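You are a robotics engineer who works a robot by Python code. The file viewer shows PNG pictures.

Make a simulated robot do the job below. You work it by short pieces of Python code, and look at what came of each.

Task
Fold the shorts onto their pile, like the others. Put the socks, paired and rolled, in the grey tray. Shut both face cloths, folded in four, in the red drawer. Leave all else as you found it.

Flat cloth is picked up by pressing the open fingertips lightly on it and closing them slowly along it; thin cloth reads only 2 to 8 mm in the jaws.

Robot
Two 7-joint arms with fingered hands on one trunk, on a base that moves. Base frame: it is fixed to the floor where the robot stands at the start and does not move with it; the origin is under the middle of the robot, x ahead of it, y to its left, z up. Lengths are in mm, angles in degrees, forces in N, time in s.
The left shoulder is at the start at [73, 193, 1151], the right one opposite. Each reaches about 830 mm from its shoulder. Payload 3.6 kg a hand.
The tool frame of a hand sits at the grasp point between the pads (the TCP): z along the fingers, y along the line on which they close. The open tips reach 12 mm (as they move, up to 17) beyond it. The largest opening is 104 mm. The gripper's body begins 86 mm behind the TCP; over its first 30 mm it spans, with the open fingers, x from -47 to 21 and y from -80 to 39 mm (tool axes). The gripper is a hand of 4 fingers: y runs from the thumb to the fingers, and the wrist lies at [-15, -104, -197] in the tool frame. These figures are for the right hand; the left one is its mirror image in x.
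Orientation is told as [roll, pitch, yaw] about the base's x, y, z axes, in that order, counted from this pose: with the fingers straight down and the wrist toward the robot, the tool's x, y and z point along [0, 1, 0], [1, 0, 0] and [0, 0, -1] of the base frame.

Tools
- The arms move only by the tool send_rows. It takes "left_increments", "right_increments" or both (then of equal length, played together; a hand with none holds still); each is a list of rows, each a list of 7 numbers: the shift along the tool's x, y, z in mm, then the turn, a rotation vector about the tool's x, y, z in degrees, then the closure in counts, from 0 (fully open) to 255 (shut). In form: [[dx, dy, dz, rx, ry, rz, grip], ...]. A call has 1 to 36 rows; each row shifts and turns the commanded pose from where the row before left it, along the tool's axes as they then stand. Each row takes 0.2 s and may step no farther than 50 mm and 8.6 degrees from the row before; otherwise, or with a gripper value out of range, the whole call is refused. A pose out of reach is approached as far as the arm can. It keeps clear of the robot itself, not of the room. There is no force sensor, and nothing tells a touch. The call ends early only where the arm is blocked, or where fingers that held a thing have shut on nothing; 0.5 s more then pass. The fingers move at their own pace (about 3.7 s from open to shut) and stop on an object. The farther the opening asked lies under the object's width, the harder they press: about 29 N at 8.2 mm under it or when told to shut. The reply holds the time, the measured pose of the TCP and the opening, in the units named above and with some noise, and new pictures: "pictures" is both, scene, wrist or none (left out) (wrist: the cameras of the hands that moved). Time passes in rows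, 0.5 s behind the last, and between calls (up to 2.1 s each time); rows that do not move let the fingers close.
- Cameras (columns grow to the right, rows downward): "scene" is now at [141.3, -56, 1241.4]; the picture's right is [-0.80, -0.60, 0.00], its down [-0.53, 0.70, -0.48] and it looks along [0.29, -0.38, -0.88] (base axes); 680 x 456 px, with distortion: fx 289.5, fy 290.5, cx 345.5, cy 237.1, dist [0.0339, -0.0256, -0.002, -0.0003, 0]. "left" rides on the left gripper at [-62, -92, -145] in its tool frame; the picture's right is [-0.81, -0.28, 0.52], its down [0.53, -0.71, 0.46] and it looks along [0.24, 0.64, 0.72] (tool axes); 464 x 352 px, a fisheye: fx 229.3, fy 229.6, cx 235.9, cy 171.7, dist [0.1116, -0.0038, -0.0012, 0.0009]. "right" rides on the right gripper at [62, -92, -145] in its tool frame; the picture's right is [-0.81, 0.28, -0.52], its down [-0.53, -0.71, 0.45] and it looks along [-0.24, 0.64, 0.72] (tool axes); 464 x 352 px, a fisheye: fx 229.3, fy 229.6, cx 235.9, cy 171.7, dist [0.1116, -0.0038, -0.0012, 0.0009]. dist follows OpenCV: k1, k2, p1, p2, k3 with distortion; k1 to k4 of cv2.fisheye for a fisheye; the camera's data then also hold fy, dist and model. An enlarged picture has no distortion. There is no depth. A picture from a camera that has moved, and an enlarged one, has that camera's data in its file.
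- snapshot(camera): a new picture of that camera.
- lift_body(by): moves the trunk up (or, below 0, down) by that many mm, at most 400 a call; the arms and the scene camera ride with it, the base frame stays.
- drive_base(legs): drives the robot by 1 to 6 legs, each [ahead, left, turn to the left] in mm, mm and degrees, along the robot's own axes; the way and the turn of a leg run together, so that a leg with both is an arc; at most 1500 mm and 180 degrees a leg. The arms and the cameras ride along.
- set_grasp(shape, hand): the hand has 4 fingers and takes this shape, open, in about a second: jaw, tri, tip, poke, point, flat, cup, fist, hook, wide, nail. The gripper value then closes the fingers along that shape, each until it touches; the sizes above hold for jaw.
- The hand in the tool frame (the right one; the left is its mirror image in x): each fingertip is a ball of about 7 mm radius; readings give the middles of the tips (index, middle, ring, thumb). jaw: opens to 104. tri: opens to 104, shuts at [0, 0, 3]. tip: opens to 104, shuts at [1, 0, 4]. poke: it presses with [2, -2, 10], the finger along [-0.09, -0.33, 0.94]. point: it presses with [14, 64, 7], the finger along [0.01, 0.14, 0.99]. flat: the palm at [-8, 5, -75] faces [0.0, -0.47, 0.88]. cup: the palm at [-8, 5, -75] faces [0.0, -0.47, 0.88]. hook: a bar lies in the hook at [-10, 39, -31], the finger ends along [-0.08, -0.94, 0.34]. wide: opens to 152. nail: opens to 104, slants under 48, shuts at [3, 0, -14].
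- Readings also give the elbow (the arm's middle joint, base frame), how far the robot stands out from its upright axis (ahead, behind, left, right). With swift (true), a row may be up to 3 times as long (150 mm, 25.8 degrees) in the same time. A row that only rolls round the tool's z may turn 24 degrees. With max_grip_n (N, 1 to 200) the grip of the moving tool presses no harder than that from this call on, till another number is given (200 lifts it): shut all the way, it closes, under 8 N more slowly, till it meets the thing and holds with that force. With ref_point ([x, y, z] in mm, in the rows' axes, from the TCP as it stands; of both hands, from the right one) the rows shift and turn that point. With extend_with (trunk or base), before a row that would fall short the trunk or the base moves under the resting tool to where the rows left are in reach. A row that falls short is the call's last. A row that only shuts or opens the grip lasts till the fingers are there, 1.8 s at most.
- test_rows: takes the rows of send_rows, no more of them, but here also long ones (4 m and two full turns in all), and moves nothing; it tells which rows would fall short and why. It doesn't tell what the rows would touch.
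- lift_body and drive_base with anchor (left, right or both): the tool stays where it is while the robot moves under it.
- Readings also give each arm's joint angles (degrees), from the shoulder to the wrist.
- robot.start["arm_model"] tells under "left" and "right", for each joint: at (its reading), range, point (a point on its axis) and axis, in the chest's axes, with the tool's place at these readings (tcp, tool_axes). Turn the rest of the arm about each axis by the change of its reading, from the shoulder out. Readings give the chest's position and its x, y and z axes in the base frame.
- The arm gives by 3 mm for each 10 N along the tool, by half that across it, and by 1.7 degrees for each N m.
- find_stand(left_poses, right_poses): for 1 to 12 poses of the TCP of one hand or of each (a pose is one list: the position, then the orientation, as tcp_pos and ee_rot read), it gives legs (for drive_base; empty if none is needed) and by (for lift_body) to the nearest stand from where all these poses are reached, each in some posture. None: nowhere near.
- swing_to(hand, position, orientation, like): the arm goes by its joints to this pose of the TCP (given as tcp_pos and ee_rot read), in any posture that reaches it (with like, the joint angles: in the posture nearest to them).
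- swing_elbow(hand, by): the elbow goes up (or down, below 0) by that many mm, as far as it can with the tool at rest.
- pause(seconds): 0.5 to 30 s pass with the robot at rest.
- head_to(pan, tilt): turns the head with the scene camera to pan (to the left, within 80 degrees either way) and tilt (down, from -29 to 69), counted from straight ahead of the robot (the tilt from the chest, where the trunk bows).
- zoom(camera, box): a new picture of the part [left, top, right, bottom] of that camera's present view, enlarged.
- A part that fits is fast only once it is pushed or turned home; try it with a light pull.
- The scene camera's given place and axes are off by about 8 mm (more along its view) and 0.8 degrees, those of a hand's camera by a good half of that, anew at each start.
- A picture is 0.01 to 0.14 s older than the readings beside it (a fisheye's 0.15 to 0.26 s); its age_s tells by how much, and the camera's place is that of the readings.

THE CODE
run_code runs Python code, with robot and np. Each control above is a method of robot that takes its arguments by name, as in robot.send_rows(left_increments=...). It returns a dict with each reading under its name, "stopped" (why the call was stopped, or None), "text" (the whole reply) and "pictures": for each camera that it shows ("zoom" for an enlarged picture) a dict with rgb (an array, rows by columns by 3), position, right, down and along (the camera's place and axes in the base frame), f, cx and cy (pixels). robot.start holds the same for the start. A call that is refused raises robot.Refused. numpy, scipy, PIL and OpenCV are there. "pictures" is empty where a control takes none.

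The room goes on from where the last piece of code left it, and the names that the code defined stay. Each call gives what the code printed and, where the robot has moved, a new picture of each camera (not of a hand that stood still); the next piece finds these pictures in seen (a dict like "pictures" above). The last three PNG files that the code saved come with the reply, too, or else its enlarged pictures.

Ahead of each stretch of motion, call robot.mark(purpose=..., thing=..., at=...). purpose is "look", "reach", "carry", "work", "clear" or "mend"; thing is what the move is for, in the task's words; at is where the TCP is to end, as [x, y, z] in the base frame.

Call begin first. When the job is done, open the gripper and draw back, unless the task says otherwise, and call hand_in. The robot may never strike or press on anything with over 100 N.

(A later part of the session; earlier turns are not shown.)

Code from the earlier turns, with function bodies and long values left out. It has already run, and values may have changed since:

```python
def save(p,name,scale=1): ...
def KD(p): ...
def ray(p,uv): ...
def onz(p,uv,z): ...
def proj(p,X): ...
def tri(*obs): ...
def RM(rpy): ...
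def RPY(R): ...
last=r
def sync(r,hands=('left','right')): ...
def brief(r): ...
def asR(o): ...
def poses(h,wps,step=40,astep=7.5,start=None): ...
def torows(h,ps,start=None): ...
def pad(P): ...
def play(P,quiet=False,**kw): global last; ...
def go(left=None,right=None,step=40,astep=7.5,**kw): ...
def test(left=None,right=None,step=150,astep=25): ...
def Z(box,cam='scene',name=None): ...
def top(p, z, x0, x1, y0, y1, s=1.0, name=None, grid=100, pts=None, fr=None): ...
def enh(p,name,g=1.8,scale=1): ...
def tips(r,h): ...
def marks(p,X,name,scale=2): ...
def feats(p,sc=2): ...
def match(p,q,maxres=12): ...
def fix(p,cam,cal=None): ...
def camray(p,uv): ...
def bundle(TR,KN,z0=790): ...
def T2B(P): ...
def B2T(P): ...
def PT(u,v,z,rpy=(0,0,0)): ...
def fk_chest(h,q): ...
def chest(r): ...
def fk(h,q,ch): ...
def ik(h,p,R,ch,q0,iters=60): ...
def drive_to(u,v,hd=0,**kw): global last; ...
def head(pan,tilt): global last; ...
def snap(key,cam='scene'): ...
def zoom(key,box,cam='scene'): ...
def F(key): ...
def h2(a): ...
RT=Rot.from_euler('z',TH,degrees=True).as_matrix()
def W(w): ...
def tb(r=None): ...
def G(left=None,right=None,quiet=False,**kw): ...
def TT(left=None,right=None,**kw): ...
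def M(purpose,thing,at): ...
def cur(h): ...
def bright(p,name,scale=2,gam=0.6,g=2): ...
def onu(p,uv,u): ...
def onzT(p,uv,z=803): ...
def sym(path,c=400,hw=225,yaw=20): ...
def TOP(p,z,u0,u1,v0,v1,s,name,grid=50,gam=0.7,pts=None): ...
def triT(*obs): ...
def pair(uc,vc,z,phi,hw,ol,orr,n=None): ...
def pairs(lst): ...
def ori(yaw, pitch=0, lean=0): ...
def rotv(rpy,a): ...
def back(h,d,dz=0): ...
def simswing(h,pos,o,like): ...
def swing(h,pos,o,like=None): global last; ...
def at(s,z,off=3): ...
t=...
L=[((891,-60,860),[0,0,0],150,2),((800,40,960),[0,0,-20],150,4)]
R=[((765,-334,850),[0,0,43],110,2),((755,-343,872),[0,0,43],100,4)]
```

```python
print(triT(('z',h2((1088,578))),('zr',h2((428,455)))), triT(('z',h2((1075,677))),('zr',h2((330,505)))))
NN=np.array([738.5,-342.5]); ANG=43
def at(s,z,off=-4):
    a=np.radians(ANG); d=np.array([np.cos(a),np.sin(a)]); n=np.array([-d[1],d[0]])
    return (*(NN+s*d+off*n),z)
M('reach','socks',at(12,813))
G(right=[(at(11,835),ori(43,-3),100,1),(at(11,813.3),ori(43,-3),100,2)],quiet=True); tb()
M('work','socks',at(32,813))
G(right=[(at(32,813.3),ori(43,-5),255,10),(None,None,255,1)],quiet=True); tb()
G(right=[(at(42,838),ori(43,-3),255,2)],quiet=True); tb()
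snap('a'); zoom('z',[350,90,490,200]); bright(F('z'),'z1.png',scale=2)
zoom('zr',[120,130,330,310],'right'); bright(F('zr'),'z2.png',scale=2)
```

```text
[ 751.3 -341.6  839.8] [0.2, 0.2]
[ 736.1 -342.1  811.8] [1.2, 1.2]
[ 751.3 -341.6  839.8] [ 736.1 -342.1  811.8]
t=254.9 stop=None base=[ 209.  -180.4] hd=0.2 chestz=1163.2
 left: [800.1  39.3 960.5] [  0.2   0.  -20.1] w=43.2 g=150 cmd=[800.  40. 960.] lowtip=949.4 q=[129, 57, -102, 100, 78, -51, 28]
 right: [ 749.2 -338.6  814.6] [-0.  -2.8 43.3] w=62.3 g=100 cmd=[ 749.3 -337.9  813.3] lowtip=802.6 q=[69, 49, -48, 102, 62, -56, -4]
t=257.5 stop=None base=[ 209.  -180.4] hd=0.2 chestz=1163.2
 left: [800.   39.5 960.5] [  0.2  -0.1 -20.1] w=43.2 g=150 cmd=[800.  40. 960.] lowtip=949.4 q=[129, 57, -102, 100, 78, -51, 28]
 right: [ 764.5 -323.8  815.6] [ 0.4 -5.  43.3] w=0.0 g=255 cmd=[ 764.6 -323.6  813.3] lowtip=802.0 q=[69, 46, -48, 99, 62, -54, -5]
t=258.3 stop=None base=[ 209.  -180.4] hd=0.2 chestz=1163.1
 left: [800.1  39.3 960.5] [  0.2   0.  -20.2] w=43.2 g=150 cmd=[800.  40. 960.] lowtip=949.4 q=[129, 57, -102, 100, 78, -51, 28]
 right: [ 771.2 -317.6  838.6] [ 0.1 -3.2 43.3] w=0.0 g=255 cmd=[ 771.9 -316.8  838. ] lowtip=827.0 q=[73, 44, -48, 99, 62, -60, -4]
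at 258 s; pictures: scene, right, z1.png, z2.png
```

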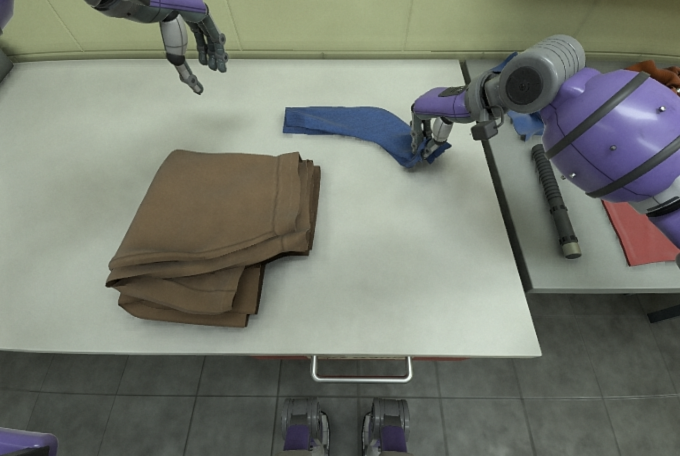

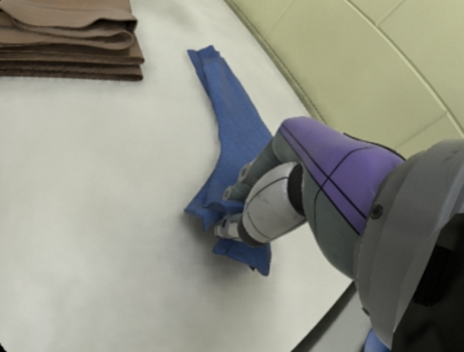

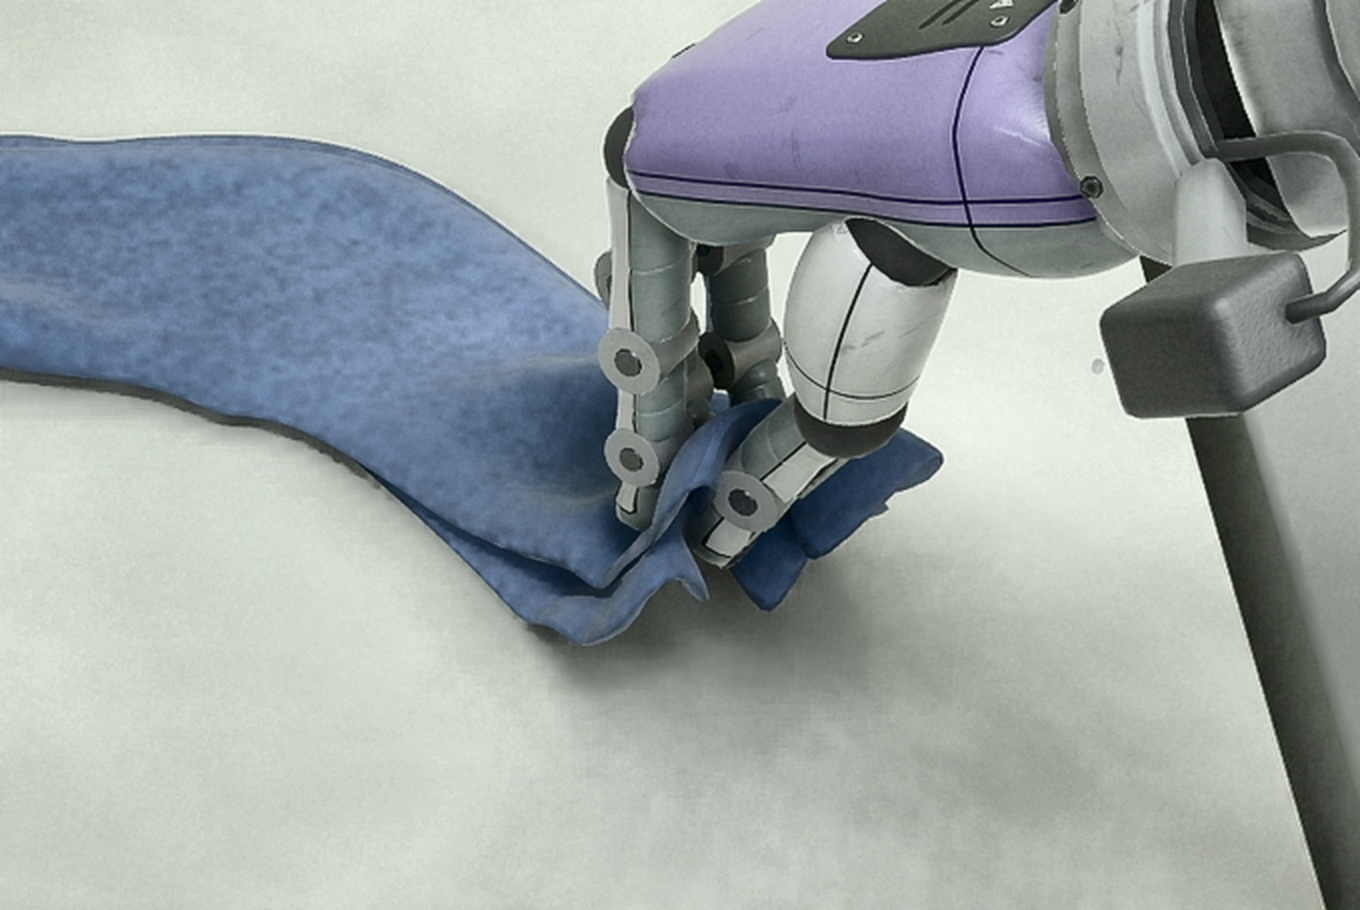

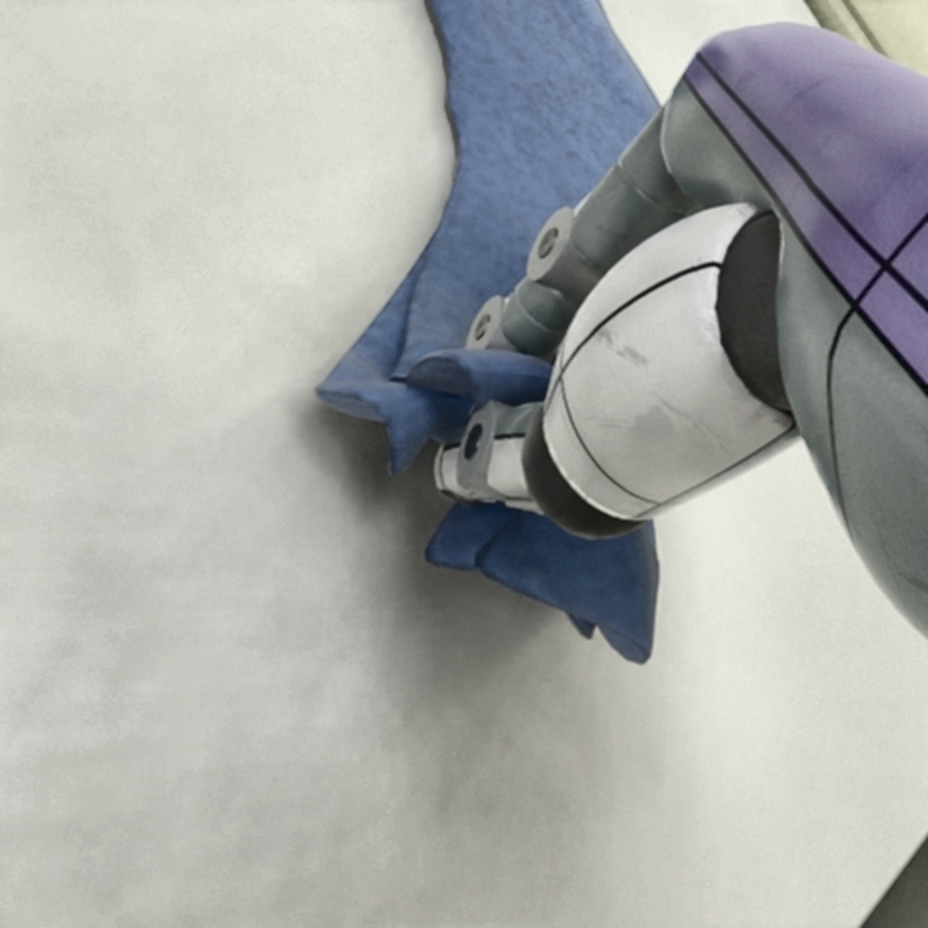

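```python
print([ (j['range']) for j in robot.start['arm_model']['right']['joints']] if 'joints' in robot.start['arm_model']['right'] else robot.start['arm_model']['right'])
W=[(at(52,856),ori(43,4),255,2),(at(72,850),ori(43,12),255,2),(at(84,830),ori(43,20),255,2)]
t=TT(right=W); print(t['text'][:300])
if 'every row' in t['text']:
    G(right=W,quiet=True); tb()
    snap('a'); zoom('z',[350,90,490,200]); bright(F('z'),'z1.png',scale=2)
    zoom('zr',[120,130,330,310],'right'); bright(F('zr'),'z2.png',scale=2)
```

```text
{'at': [0.21, 115.0, -50.15, 143.38, -38.33, -49.16, 135.2], 'range': [[-66.0, 170.0], [-23.0, 147.0], [-147.0, 147.0], [2.0, 144.0], [-164.0, 164.0], [-115.0, 115.0], [-172.0, 172.0]], 'point': [[20.0, -124.6, 0.0], [20.0, -192.6, 0.0], [19.8, -277.4, 39.6], [38.3, -484.8, 111.6], [88.8, -459.0, 33.4], [164.2, -354.5, -114.1], [214.6, -354.4, -136.0]], 'axis': [[0.0, -1.0, 0.0], [-1.0, 0.0, -0.0038], [-0.0016, -0.9063, 0.4227], [0.7656, 0.2708, 0.5836], [0.385, 0.5338, -0.7529], [0.2809, 0.7093, 0.6466], [0.9168, 0.0008, -0.3992]], 'slides': [False, False, False, False, False, False, False], 'tcp': [352.1, -339.3, -234.4], 'tool_axes': [[-0.0006, 1.0, 0.0007], [0.8706, 0.0001, 0.492], [0.492, 0.0009, -0.8706]]}
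Traceback (most recent call last):
  File "code105", line 3, in <module>
    t=TT(right=W); print(t['text'][:300])
  File "code21", line 19, in TT
    P={h:poses(h,[W(x) for x in w],kw.get('step',150),kw.get('astep',25)) for h,w in(('left',left),('right',right)) if w}
                  ~^^^
TypeError: 'list' object is not callable
at 258 s; pictures: none, as the robot has not moved
```

```python
def W(w):
    w=list(w)
    if w[0] is not None: w[0]=T2B(w[0])
    if w[1] is not None: w[1]=RT@asR(w[1])
    return tuple(w)
def look(box=[350,90,490,200],rbox=[120,130,330,310],cam='right'):
    snap('a'); zoom('z',box); bright(F('z'),'z1.png',scale=2)
    if cam: zoom('zr',rbox,cam); bright(F('zr'),'z2.png',scale=2)
wp=[(at(52,856),ori(43,5),255,2),(at(72,850),ori(43,15),255,2),(at(84,830),ori(43,27),255,2)]
t=TT(right=wp)
if 'every row' in t['text']:
    G(right=wp,quiet=True); tb(); look()
```

```text
every row is in reach
t=259.9 stop=None base=[ 209.  -180.4] hd=0.2 chestz=1163.1
 left: [800.3  39.6 960.3] [  0.2   0.  -20.2] w=43.2 g=150 cmd=[800.  40. 960.] lowtip=949.2 q=[129, 57, -102, 100, 78, -51, 28]
 right: [ 802.  -288.   830.9] [ 0.2 27.4 43.3] w=0.0 g=255 cmd=[ 802.7 -288.1  830. ] lowtip=818.9 q=[94, 19, -60, 63, 61, -87, -7]
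at 260 s; pictures: scene, right, z1.png, z2.png
```

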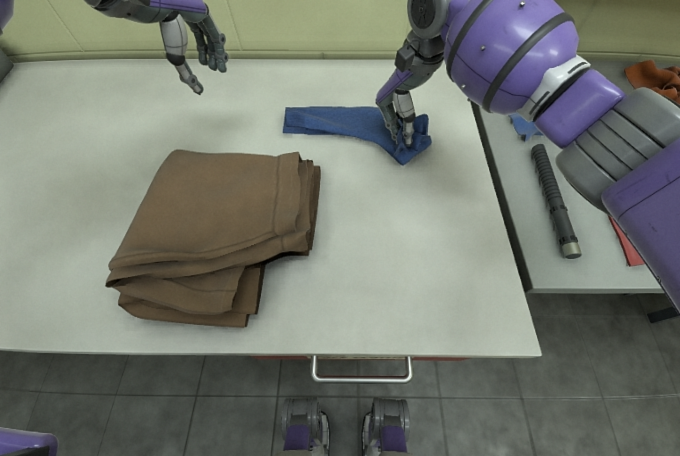

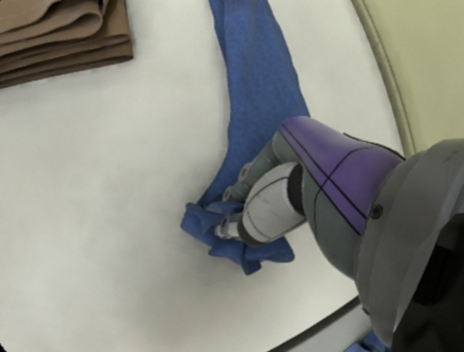

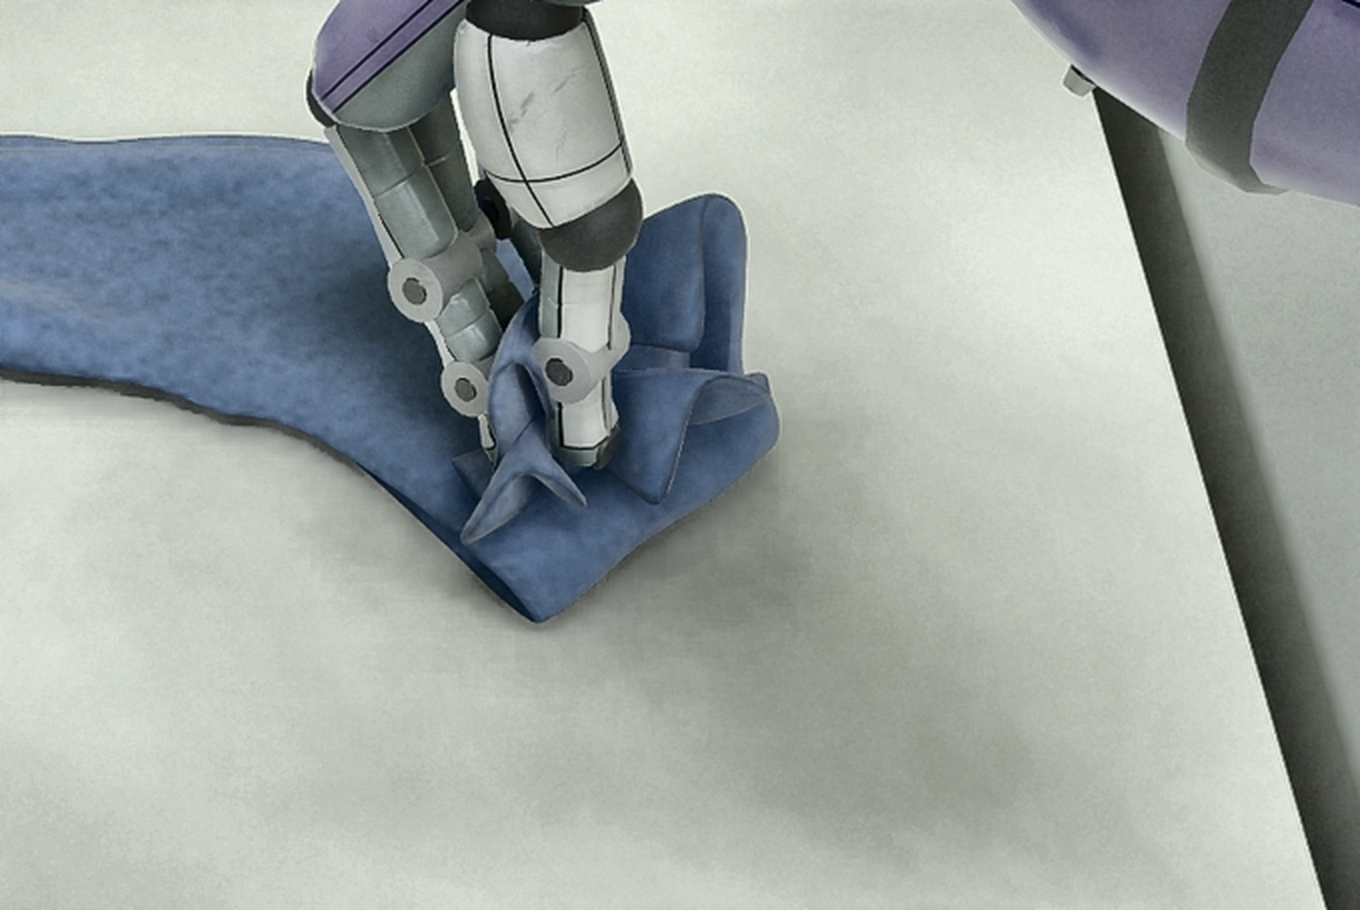

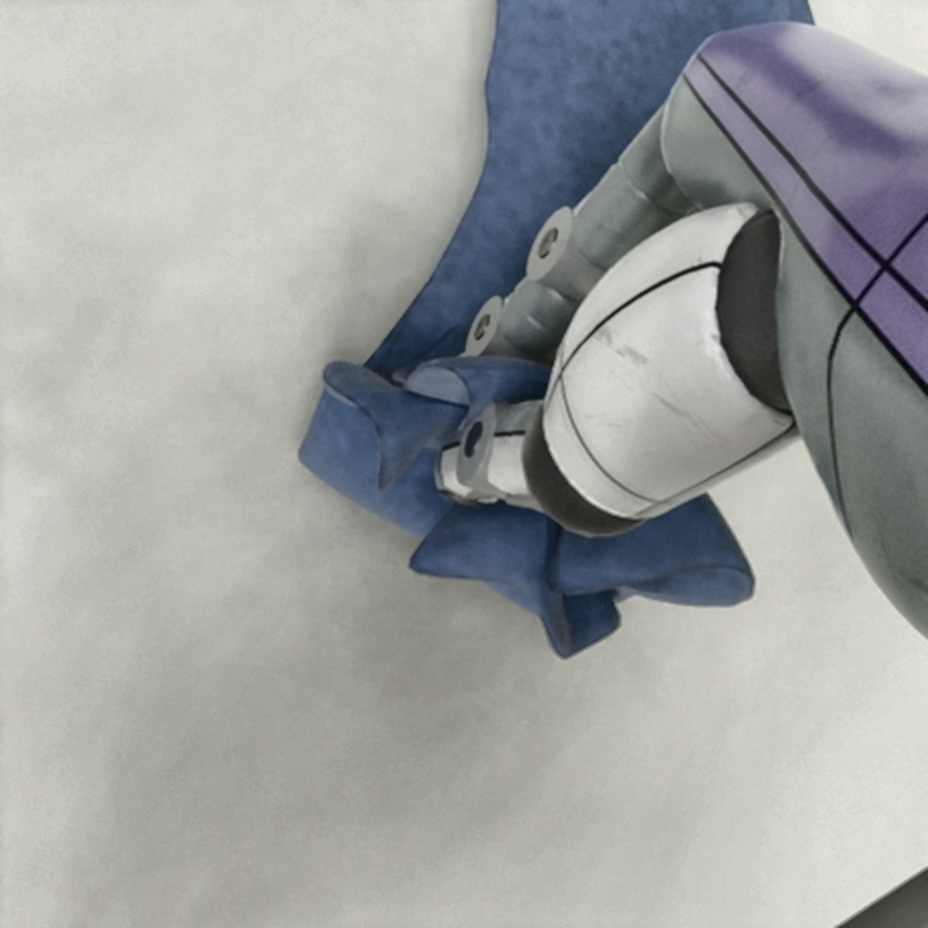

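```python
print(B2T(last['right_elbow']))
G(right=[(at(122,823.5),ori(43,4),140,8)],quiet=True); tb()
M('reach','socks',at(60,813))
G(right=[(at(122,860),ori(43,0),120,2),(at(70,880),ori(43,-3),100,3)],quiet=True); tb(); look(rbox=[120,130,330,330])
```

```text
[ 563.7 -450.1 1038. ]
t=262.5 stop=None base=[ 209.  -180.4] hd=0.2 chestz=1162.3
 left: [800.1  39.2 960.6] [  0.2  -0.1 -20.2] w=43.2 g=150 cmd=[800.  40. 960.] lowtip=949.5 q=[129, 57, -102, 100, 78, -51, 28]
 right: [ 830.4 -263.1  824.6] [ 0.1  4.  43.3] w=47.3 g=140 cmd=[ 830.5 -262.2  823.5] lowtip=811.0 q=[86, 27, -55, 76, 60, -65, -6]
t=264.0 stop=None base=[ 209.  -180.4] hd=0.2 chestz=1162.3
 left: [800.   39.5 960.4] [  0.2   0.  -20.1] w=43.2 g=150 cmd=[800.  40. 960.] lowtip=949.3 q=[129, 57, -102, 100, 78, -51, 28]
 right: [ 792.  -298.5  880.9] [-0.  -2.8 43.2] w=60.9 g=100 cmd=[ 792.4 -297.7  880. ] lowtip=868.4 q=[81, 40, -49, 96, 63, -66, -1]
at 264 s; pictures: scene, right, z1.png, z2.png
```

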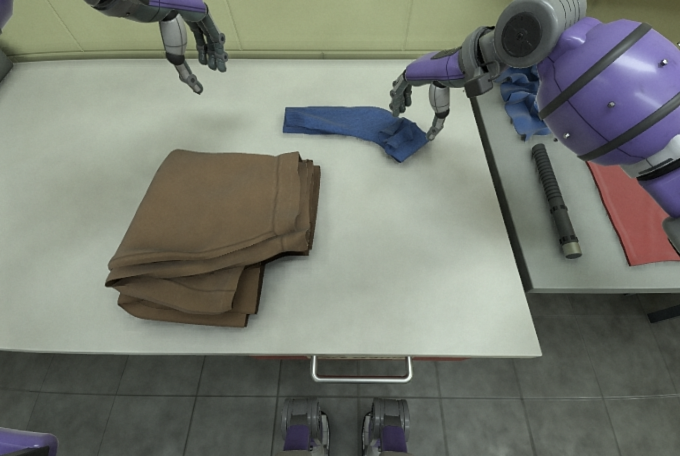

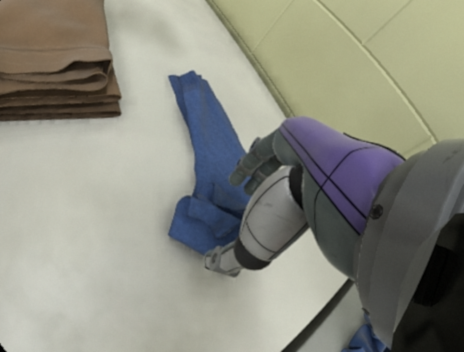

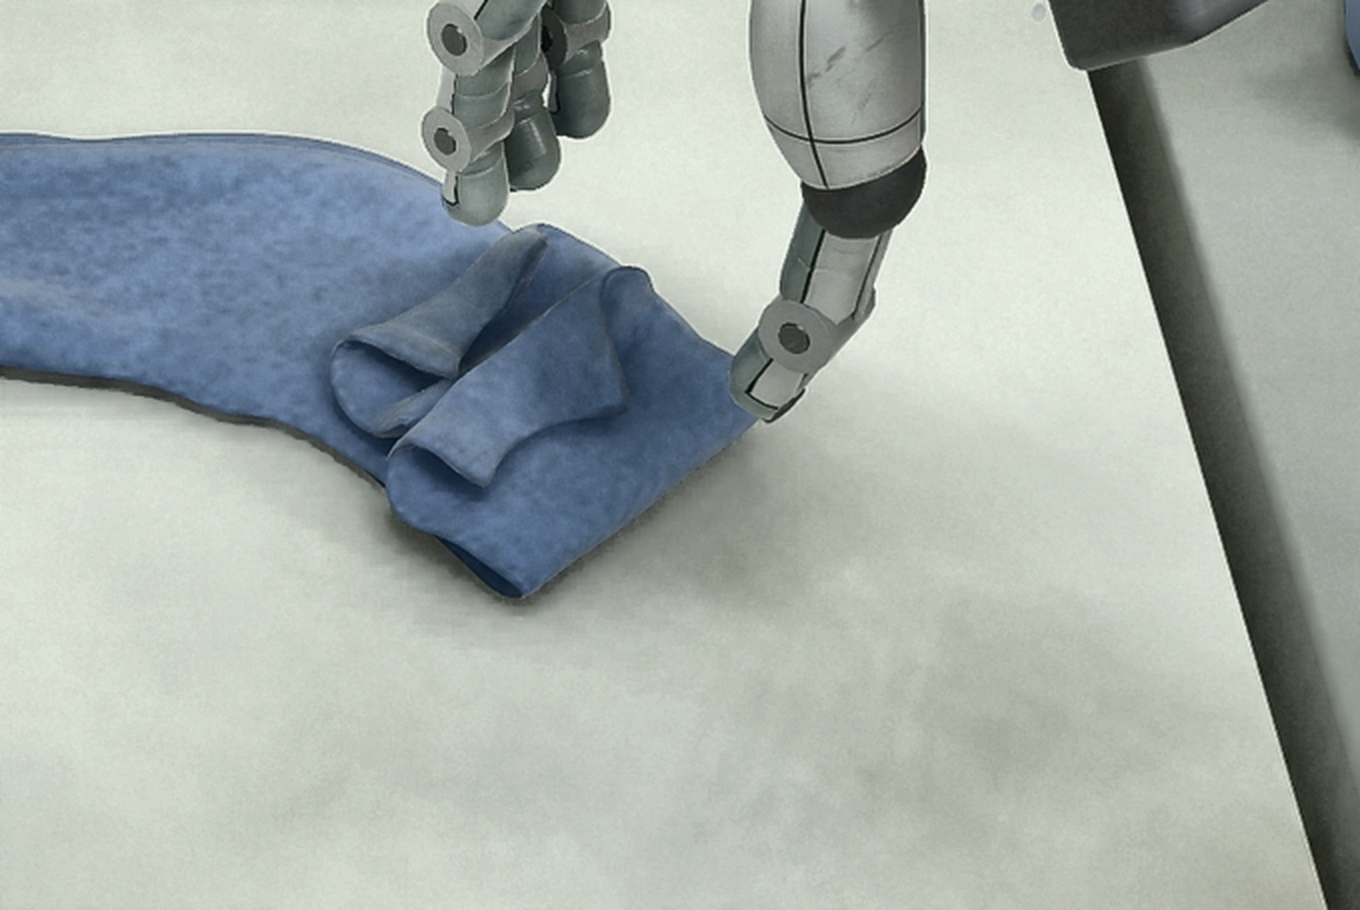

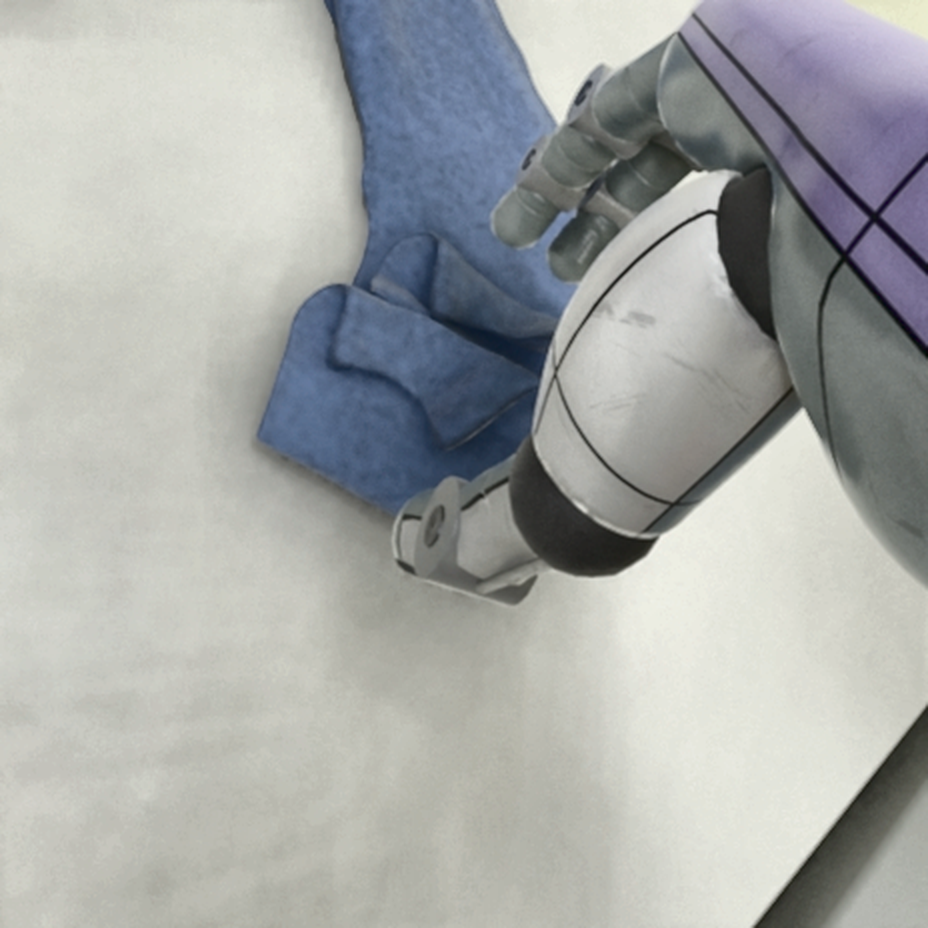

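```python
def sn(P):
    a=np.radians(ANG); d=np.array([np.cos(a),np.sin(a)]); n=np.array([-d[1],d[0]]); q=np.array(P[:2])-NN
    return np.array([q@d,q@n,P[2]]).round(1)
for n,a,b in [('noseL',(520,597),(258,438)),('hornL',(485,485),(335,365)),('hornR',(627,410),(448,448)),('curlU',(348,340),(438,237)),('curlL',(405,443),(345,287))]:
    P=triT(('z',h2(a)),('zr',h2(b))); print(n,sn(P))
for uv in [(755,420),(540,225),(640,520)]: print(sn(onzT(F('z'),h2(uv),808)))
TOP(F('a'),806,700,1000,-400,0,3,'z1.png',grid=50)
```

```text
[ 761.2 -284.4  812. ] [0.9, 0.9]
noseL [ 56.2  27.  812. ]
[ 780.1 -275.5  828.2] [0.4, 0.4]
hornL [ 76.1  20.6 828.2]
[ 794.  -307.1  839. ] [1.3, 1.3]
hornR [ 64.7 -11.9 839. ]
[ 828.6 -246.2  826.5] [0.1, 0.1]
curlU [131.6   9.  826.5]
[ 788.8 -257.   832.5] [0.3, 0.3]
curlL [ 95.1  28.2 832.5]
[ 56.7 -61.3 808. ]
[139.7 -73.7 808. ]
[ 54.1 -15.3 808. ]
at 264 s; pictures: z1.png
```

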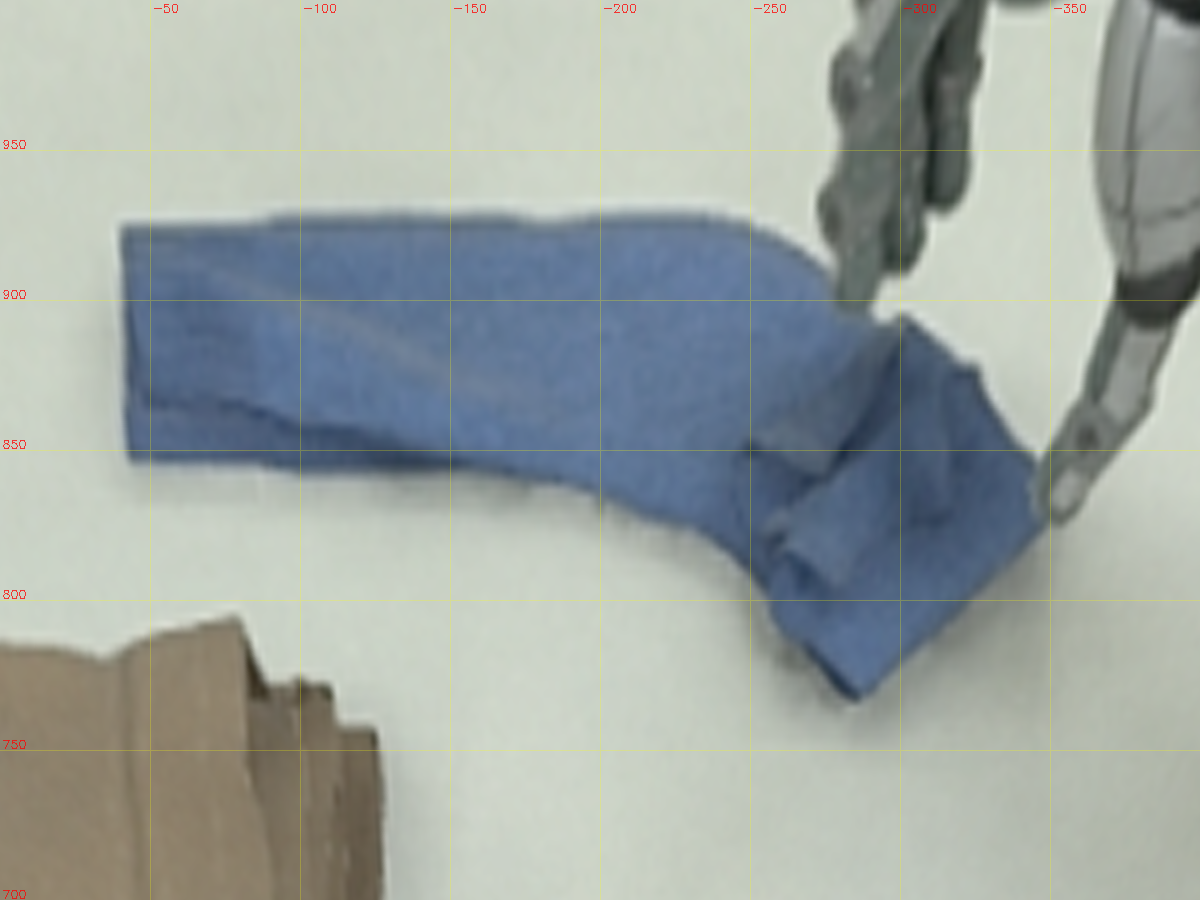

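```python
M('reach','socks',at(65,814.5,-11))
G(right=[(at(64,850,-11),ori(43,-8),157,3),(at(65,814.5,-11),ori(43,-8),157,2)],quiet=True); tb()
M('work','socks',at(79,814,-11))
G(right=[(at(79,814,-11),ori(43,-8),255,7),(None,None,255,1)],quiet=True); tb()
G(right=[(at(76,836,-11),ori(41,-6),255,2)],quiet=True); tb(); look()
```

```text
t=265.4 stop=None base=[ 209.  -180.5] hd=0.2 chestz=1162.4
 left: [799.7  39.3 960.8] [  0.2  -0.1 -20.2] w=43.2 g=150 cmd=[800.  40. 960.] lowtip=949.7 q=[129, 57, -102, 100, 78, -51, 28]
 right: [ 792.9 -307.3  817.2] [ 0.1 -8.3 43.2] w=35.7 g=157 cmd=[ 793.5 -306.2  814.5] lowtip=803.0 q=[71, 41, -48, 93, 62, -52, -8]
t=267.5 stop=None base=[ 209.  -180.4] hd=0.2 chestz=1162.3
 left: [799.7  39.4 960.6] [  0.2  -0.1 -20.2] w=43.2 g=150 cmd=[800.  40. 960.] lowtip=949.5 q=[129, 57, -102, 100, 78, -51, 28]
 right: [ 804.3 -296.2  819. ] [ 0.  -8.5 43.2] w=0.0 g=255 cmd=[ 803.8 -296.7  814. ] lowtip=806.6 q=[73, 39, -48, 91, 61, -52, -8]
t=268.3 stop=None base=[ 209.  -180.4] hd=0.2 chestz=1162.3
 left: [800.   39.4 960.6] [  0.2  -0.1 -20.2] w=43.2 g=150 cmd=[800.  40. 960.] lowtip=949.5 q=[129, 57, -102, 100, 78, -51, 28]
 right: [ 801.1 -299.7  836.8] [ 0.3 -6.1 40.9] w=0.0 g=255 cmd=[ 801.6 -298.7  836. ] lowtip=825.2 q=[75, 39, -48, 93, 59, -57, -3]
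at 269 s; pictures: scene, right, z1.png, z2.png
```

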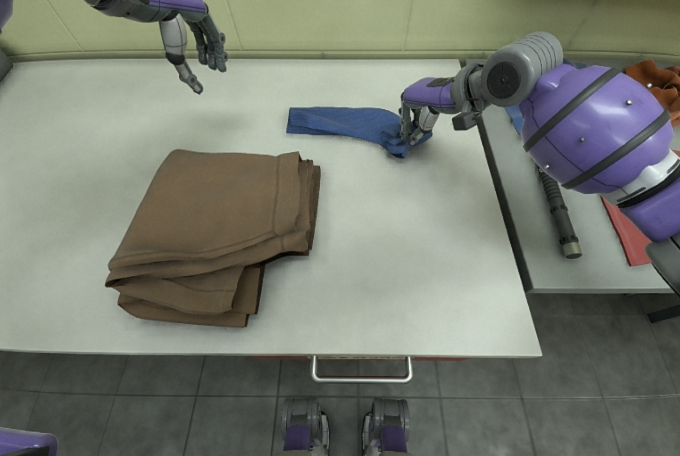

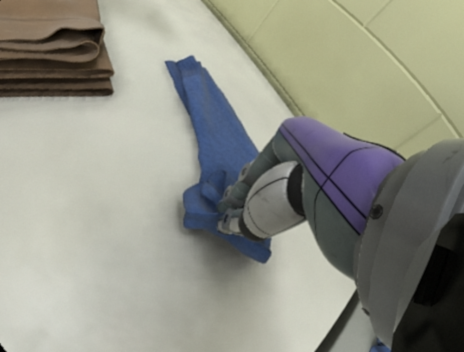

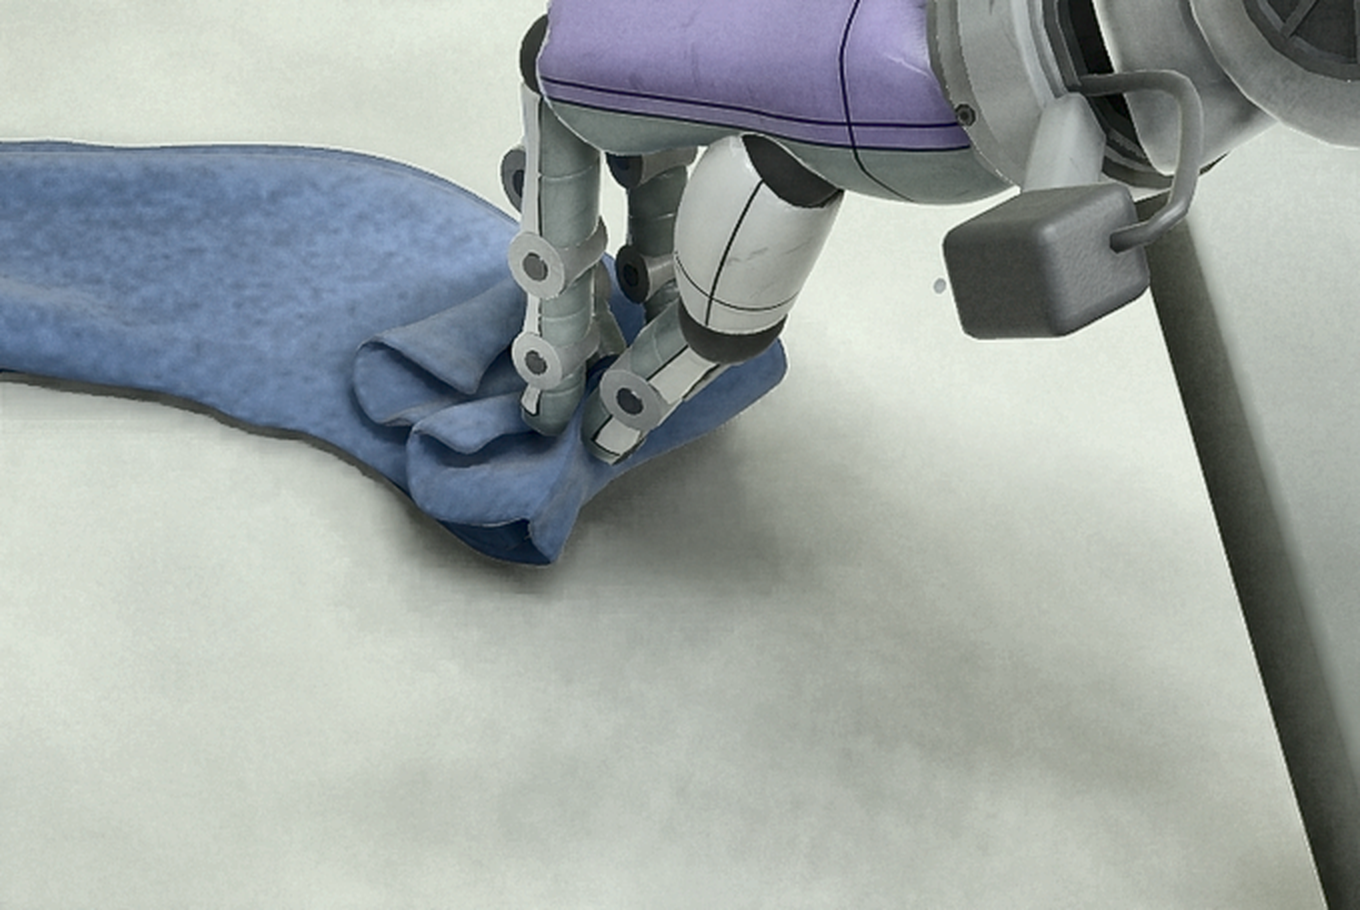

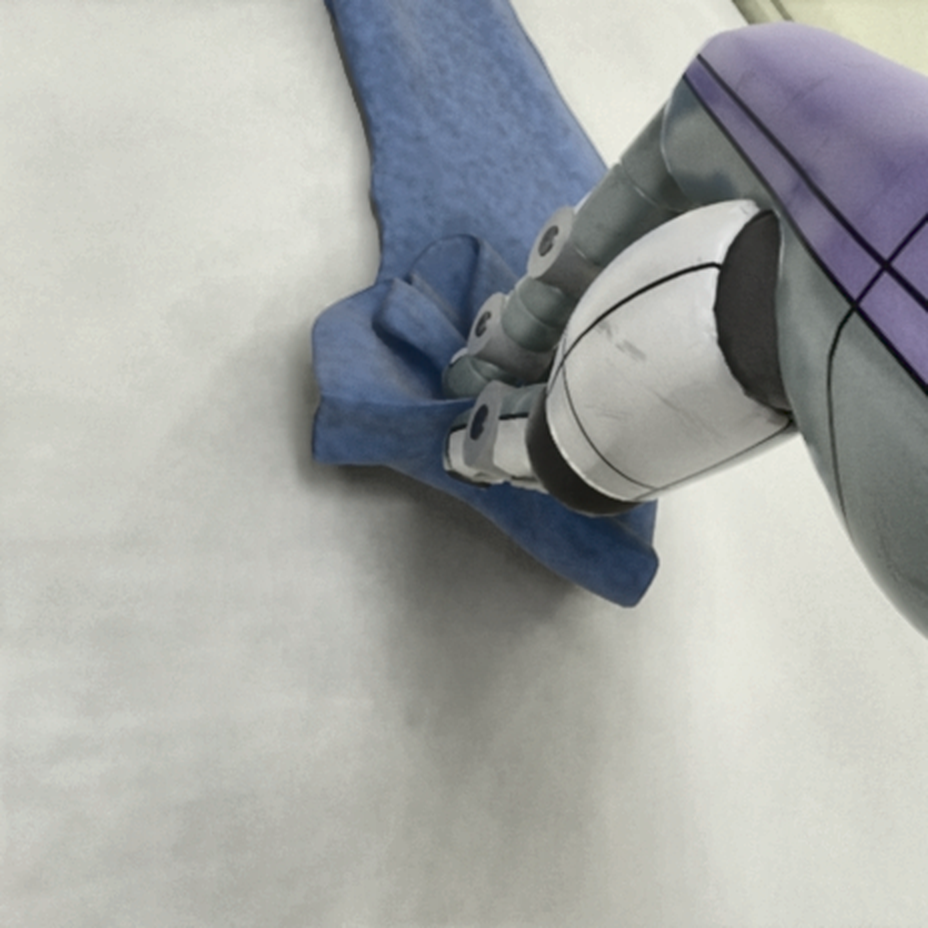

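```python
wp=[((730,-345,836),ori(28,-6),255,5),((640,-375,836),ori(14,-6),255,5)]
t=TT(right=wp)
if 'every row' in t['text']:
    G(right=wp,quiet=True); tb(); look(box=[320,90,520,250])
    TOP(F('a'),806,550,1000,-460,-50,2.4,'z3.png',grid=50)
```

```text
every row is in reach
t=272.8 stop=None base=[ 209.  -180.4] hd=0.2 chestz=1163.1
 left: [799.9  39.4 960.5] [  0.2  -0.1 -20.1] w=43.2 g=150 cmd=[800.  40. 960.] lowtip=949.4 q=[129, 57, -102, 100, 78, -51, 28]
 right: [ 639.5 -375.9  838.1] [ 0.1 -6.  14.2] w=0.0 g=255 cmd=[ 640. -375.  836.] lowtip=826.2 q=[44, 65, -37, 136, 28, -63, 49]
at 273 s; pictures: scene, right, z1.png, z2.png, z3.png
```

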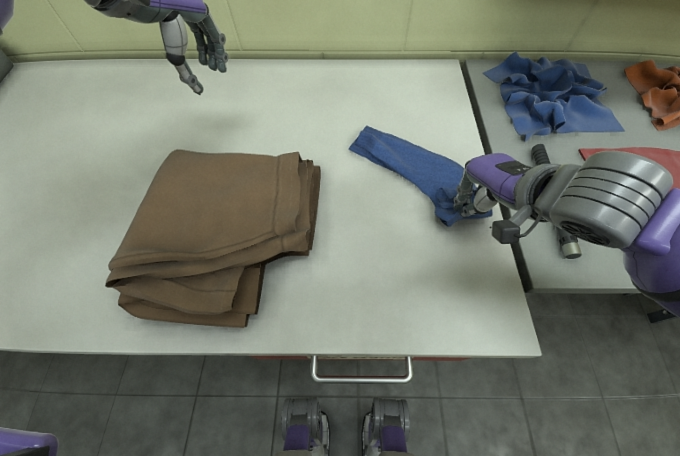

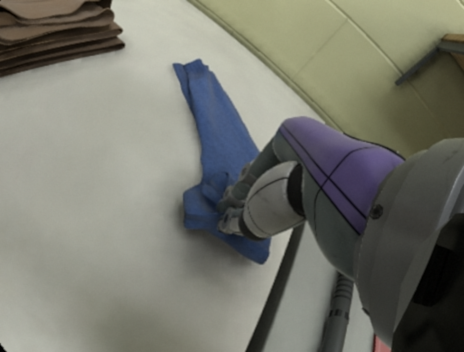

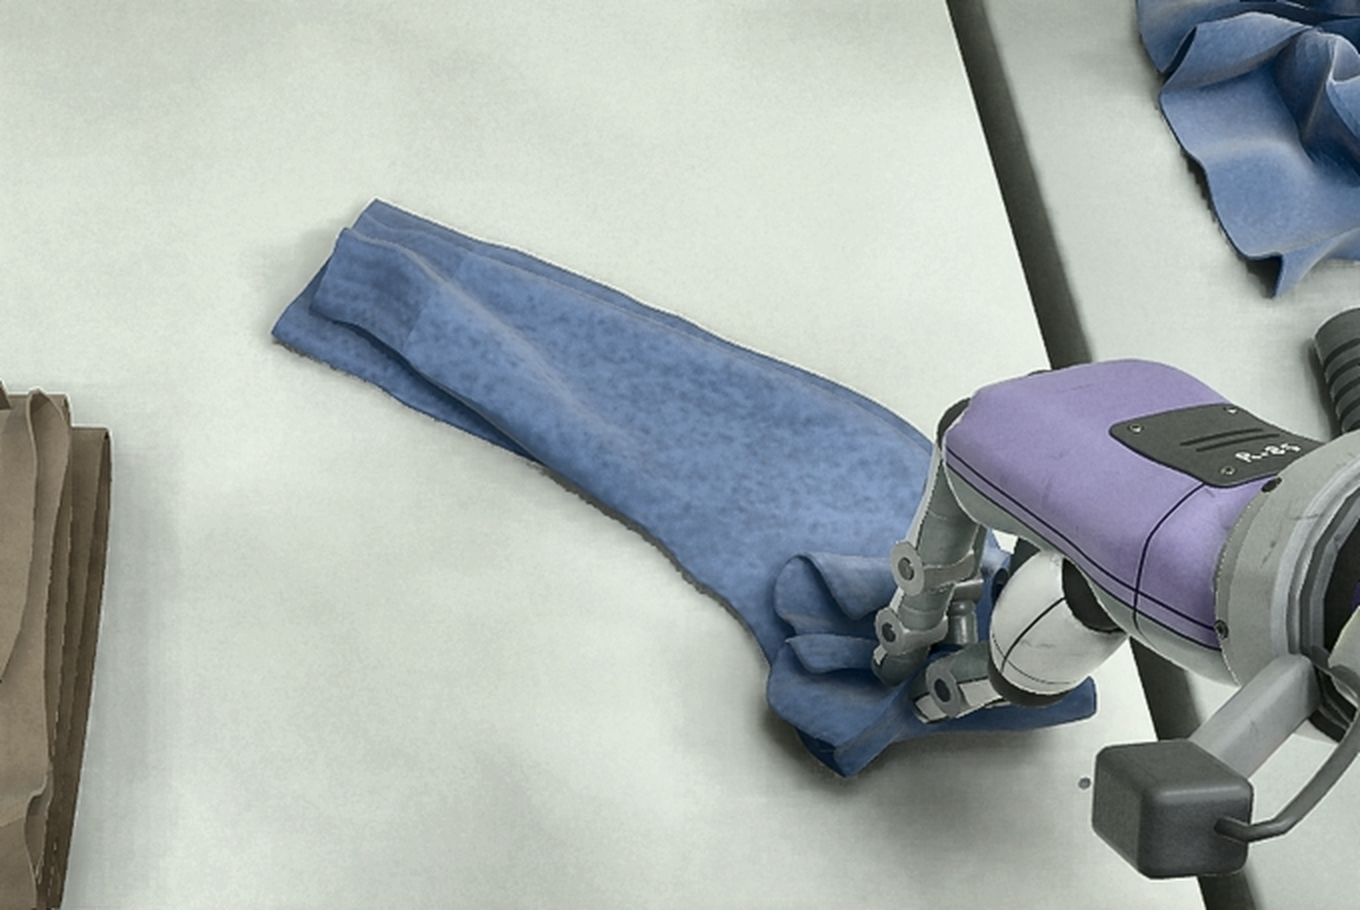

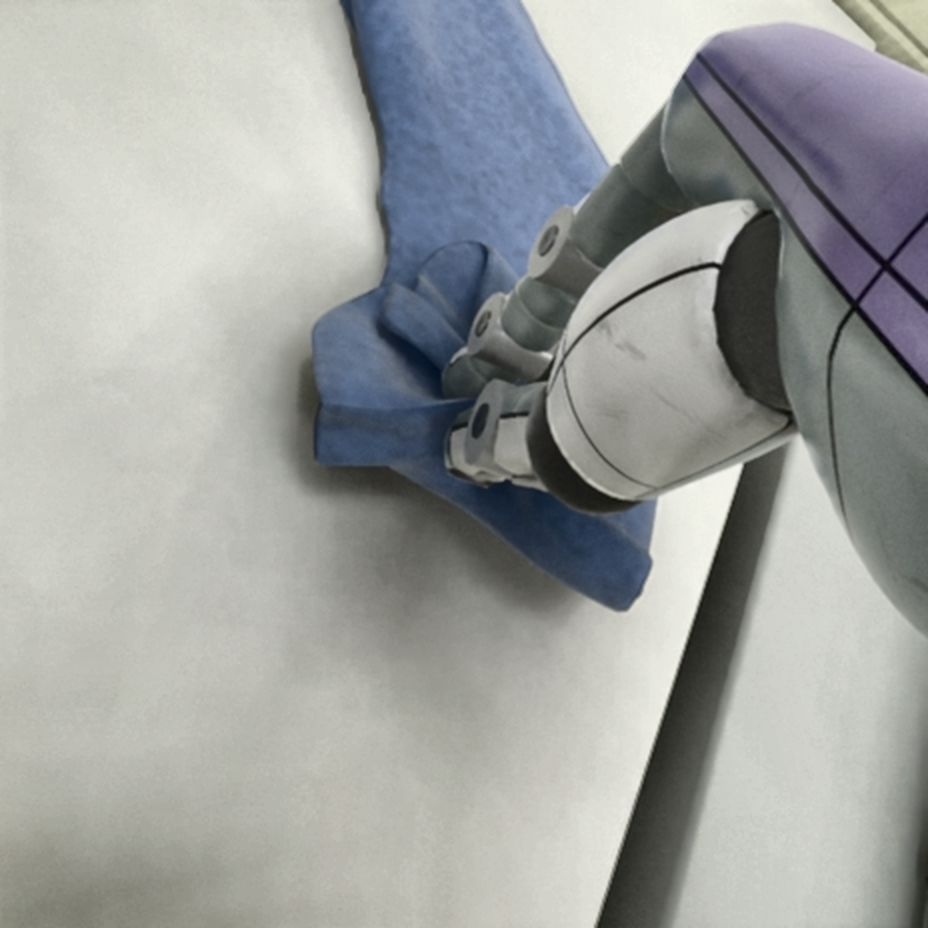

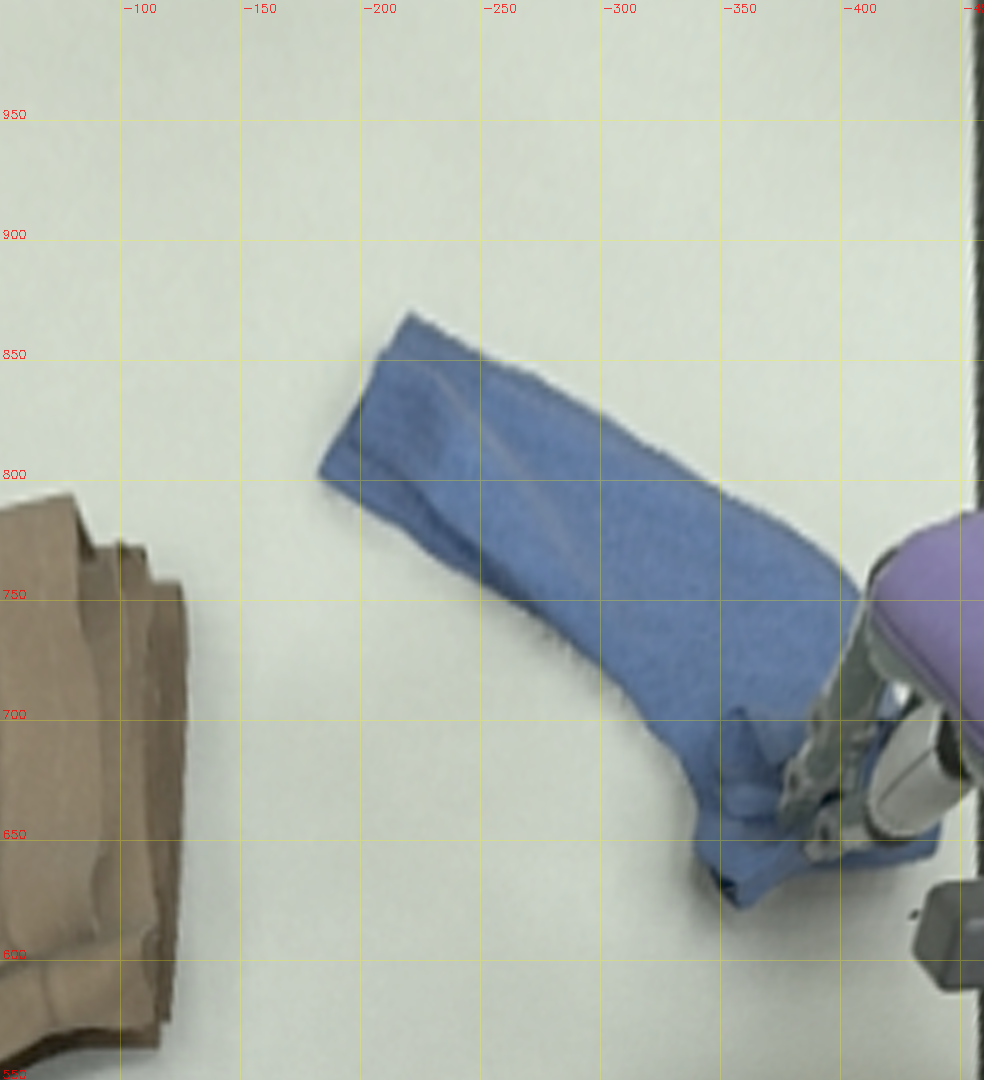

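```python
wp=[((655,-372,864),ori(16,3),255,2),((684,-363,876),ori(24,14),255,2),((710,-348,864),ori(33,26),255,2),((724,-336,838),ori(40,38),255,2)]
t=TT(right=wp)
if 'every row' in t['text']:
    M('work','socks',wp[-1][0])
    G(right=wp,quiet=True); tb(); print(B2T(last['right_elbow'])); look(box=[340,110,500,230])
```

```text
every row is in reach
t=275.5 stop=None base=[ 209.1 -180.4] hd=0.2 chestz=1163.1
 left: [800.2  39.3 960.4] [  0.2   0.  -20.2] w=43.2 g=150 cmd=[800.  40. 960.] lowtip=949.3 q=[129, 57, -102, 100, 78, -51, 28]
 right: [ 724.5 -336.6  840.1] [ 0.5 38.2 40.5] w=0.0 g=255 cmd=[ 724. -336.  838.] lowtip=826.2 q=[88, 28, -56, 81, 60, -102, 2]
[ 536.2 -495.6 1018. ]
at 276 s; pictures: scene, right, z1.png, z2.png
```

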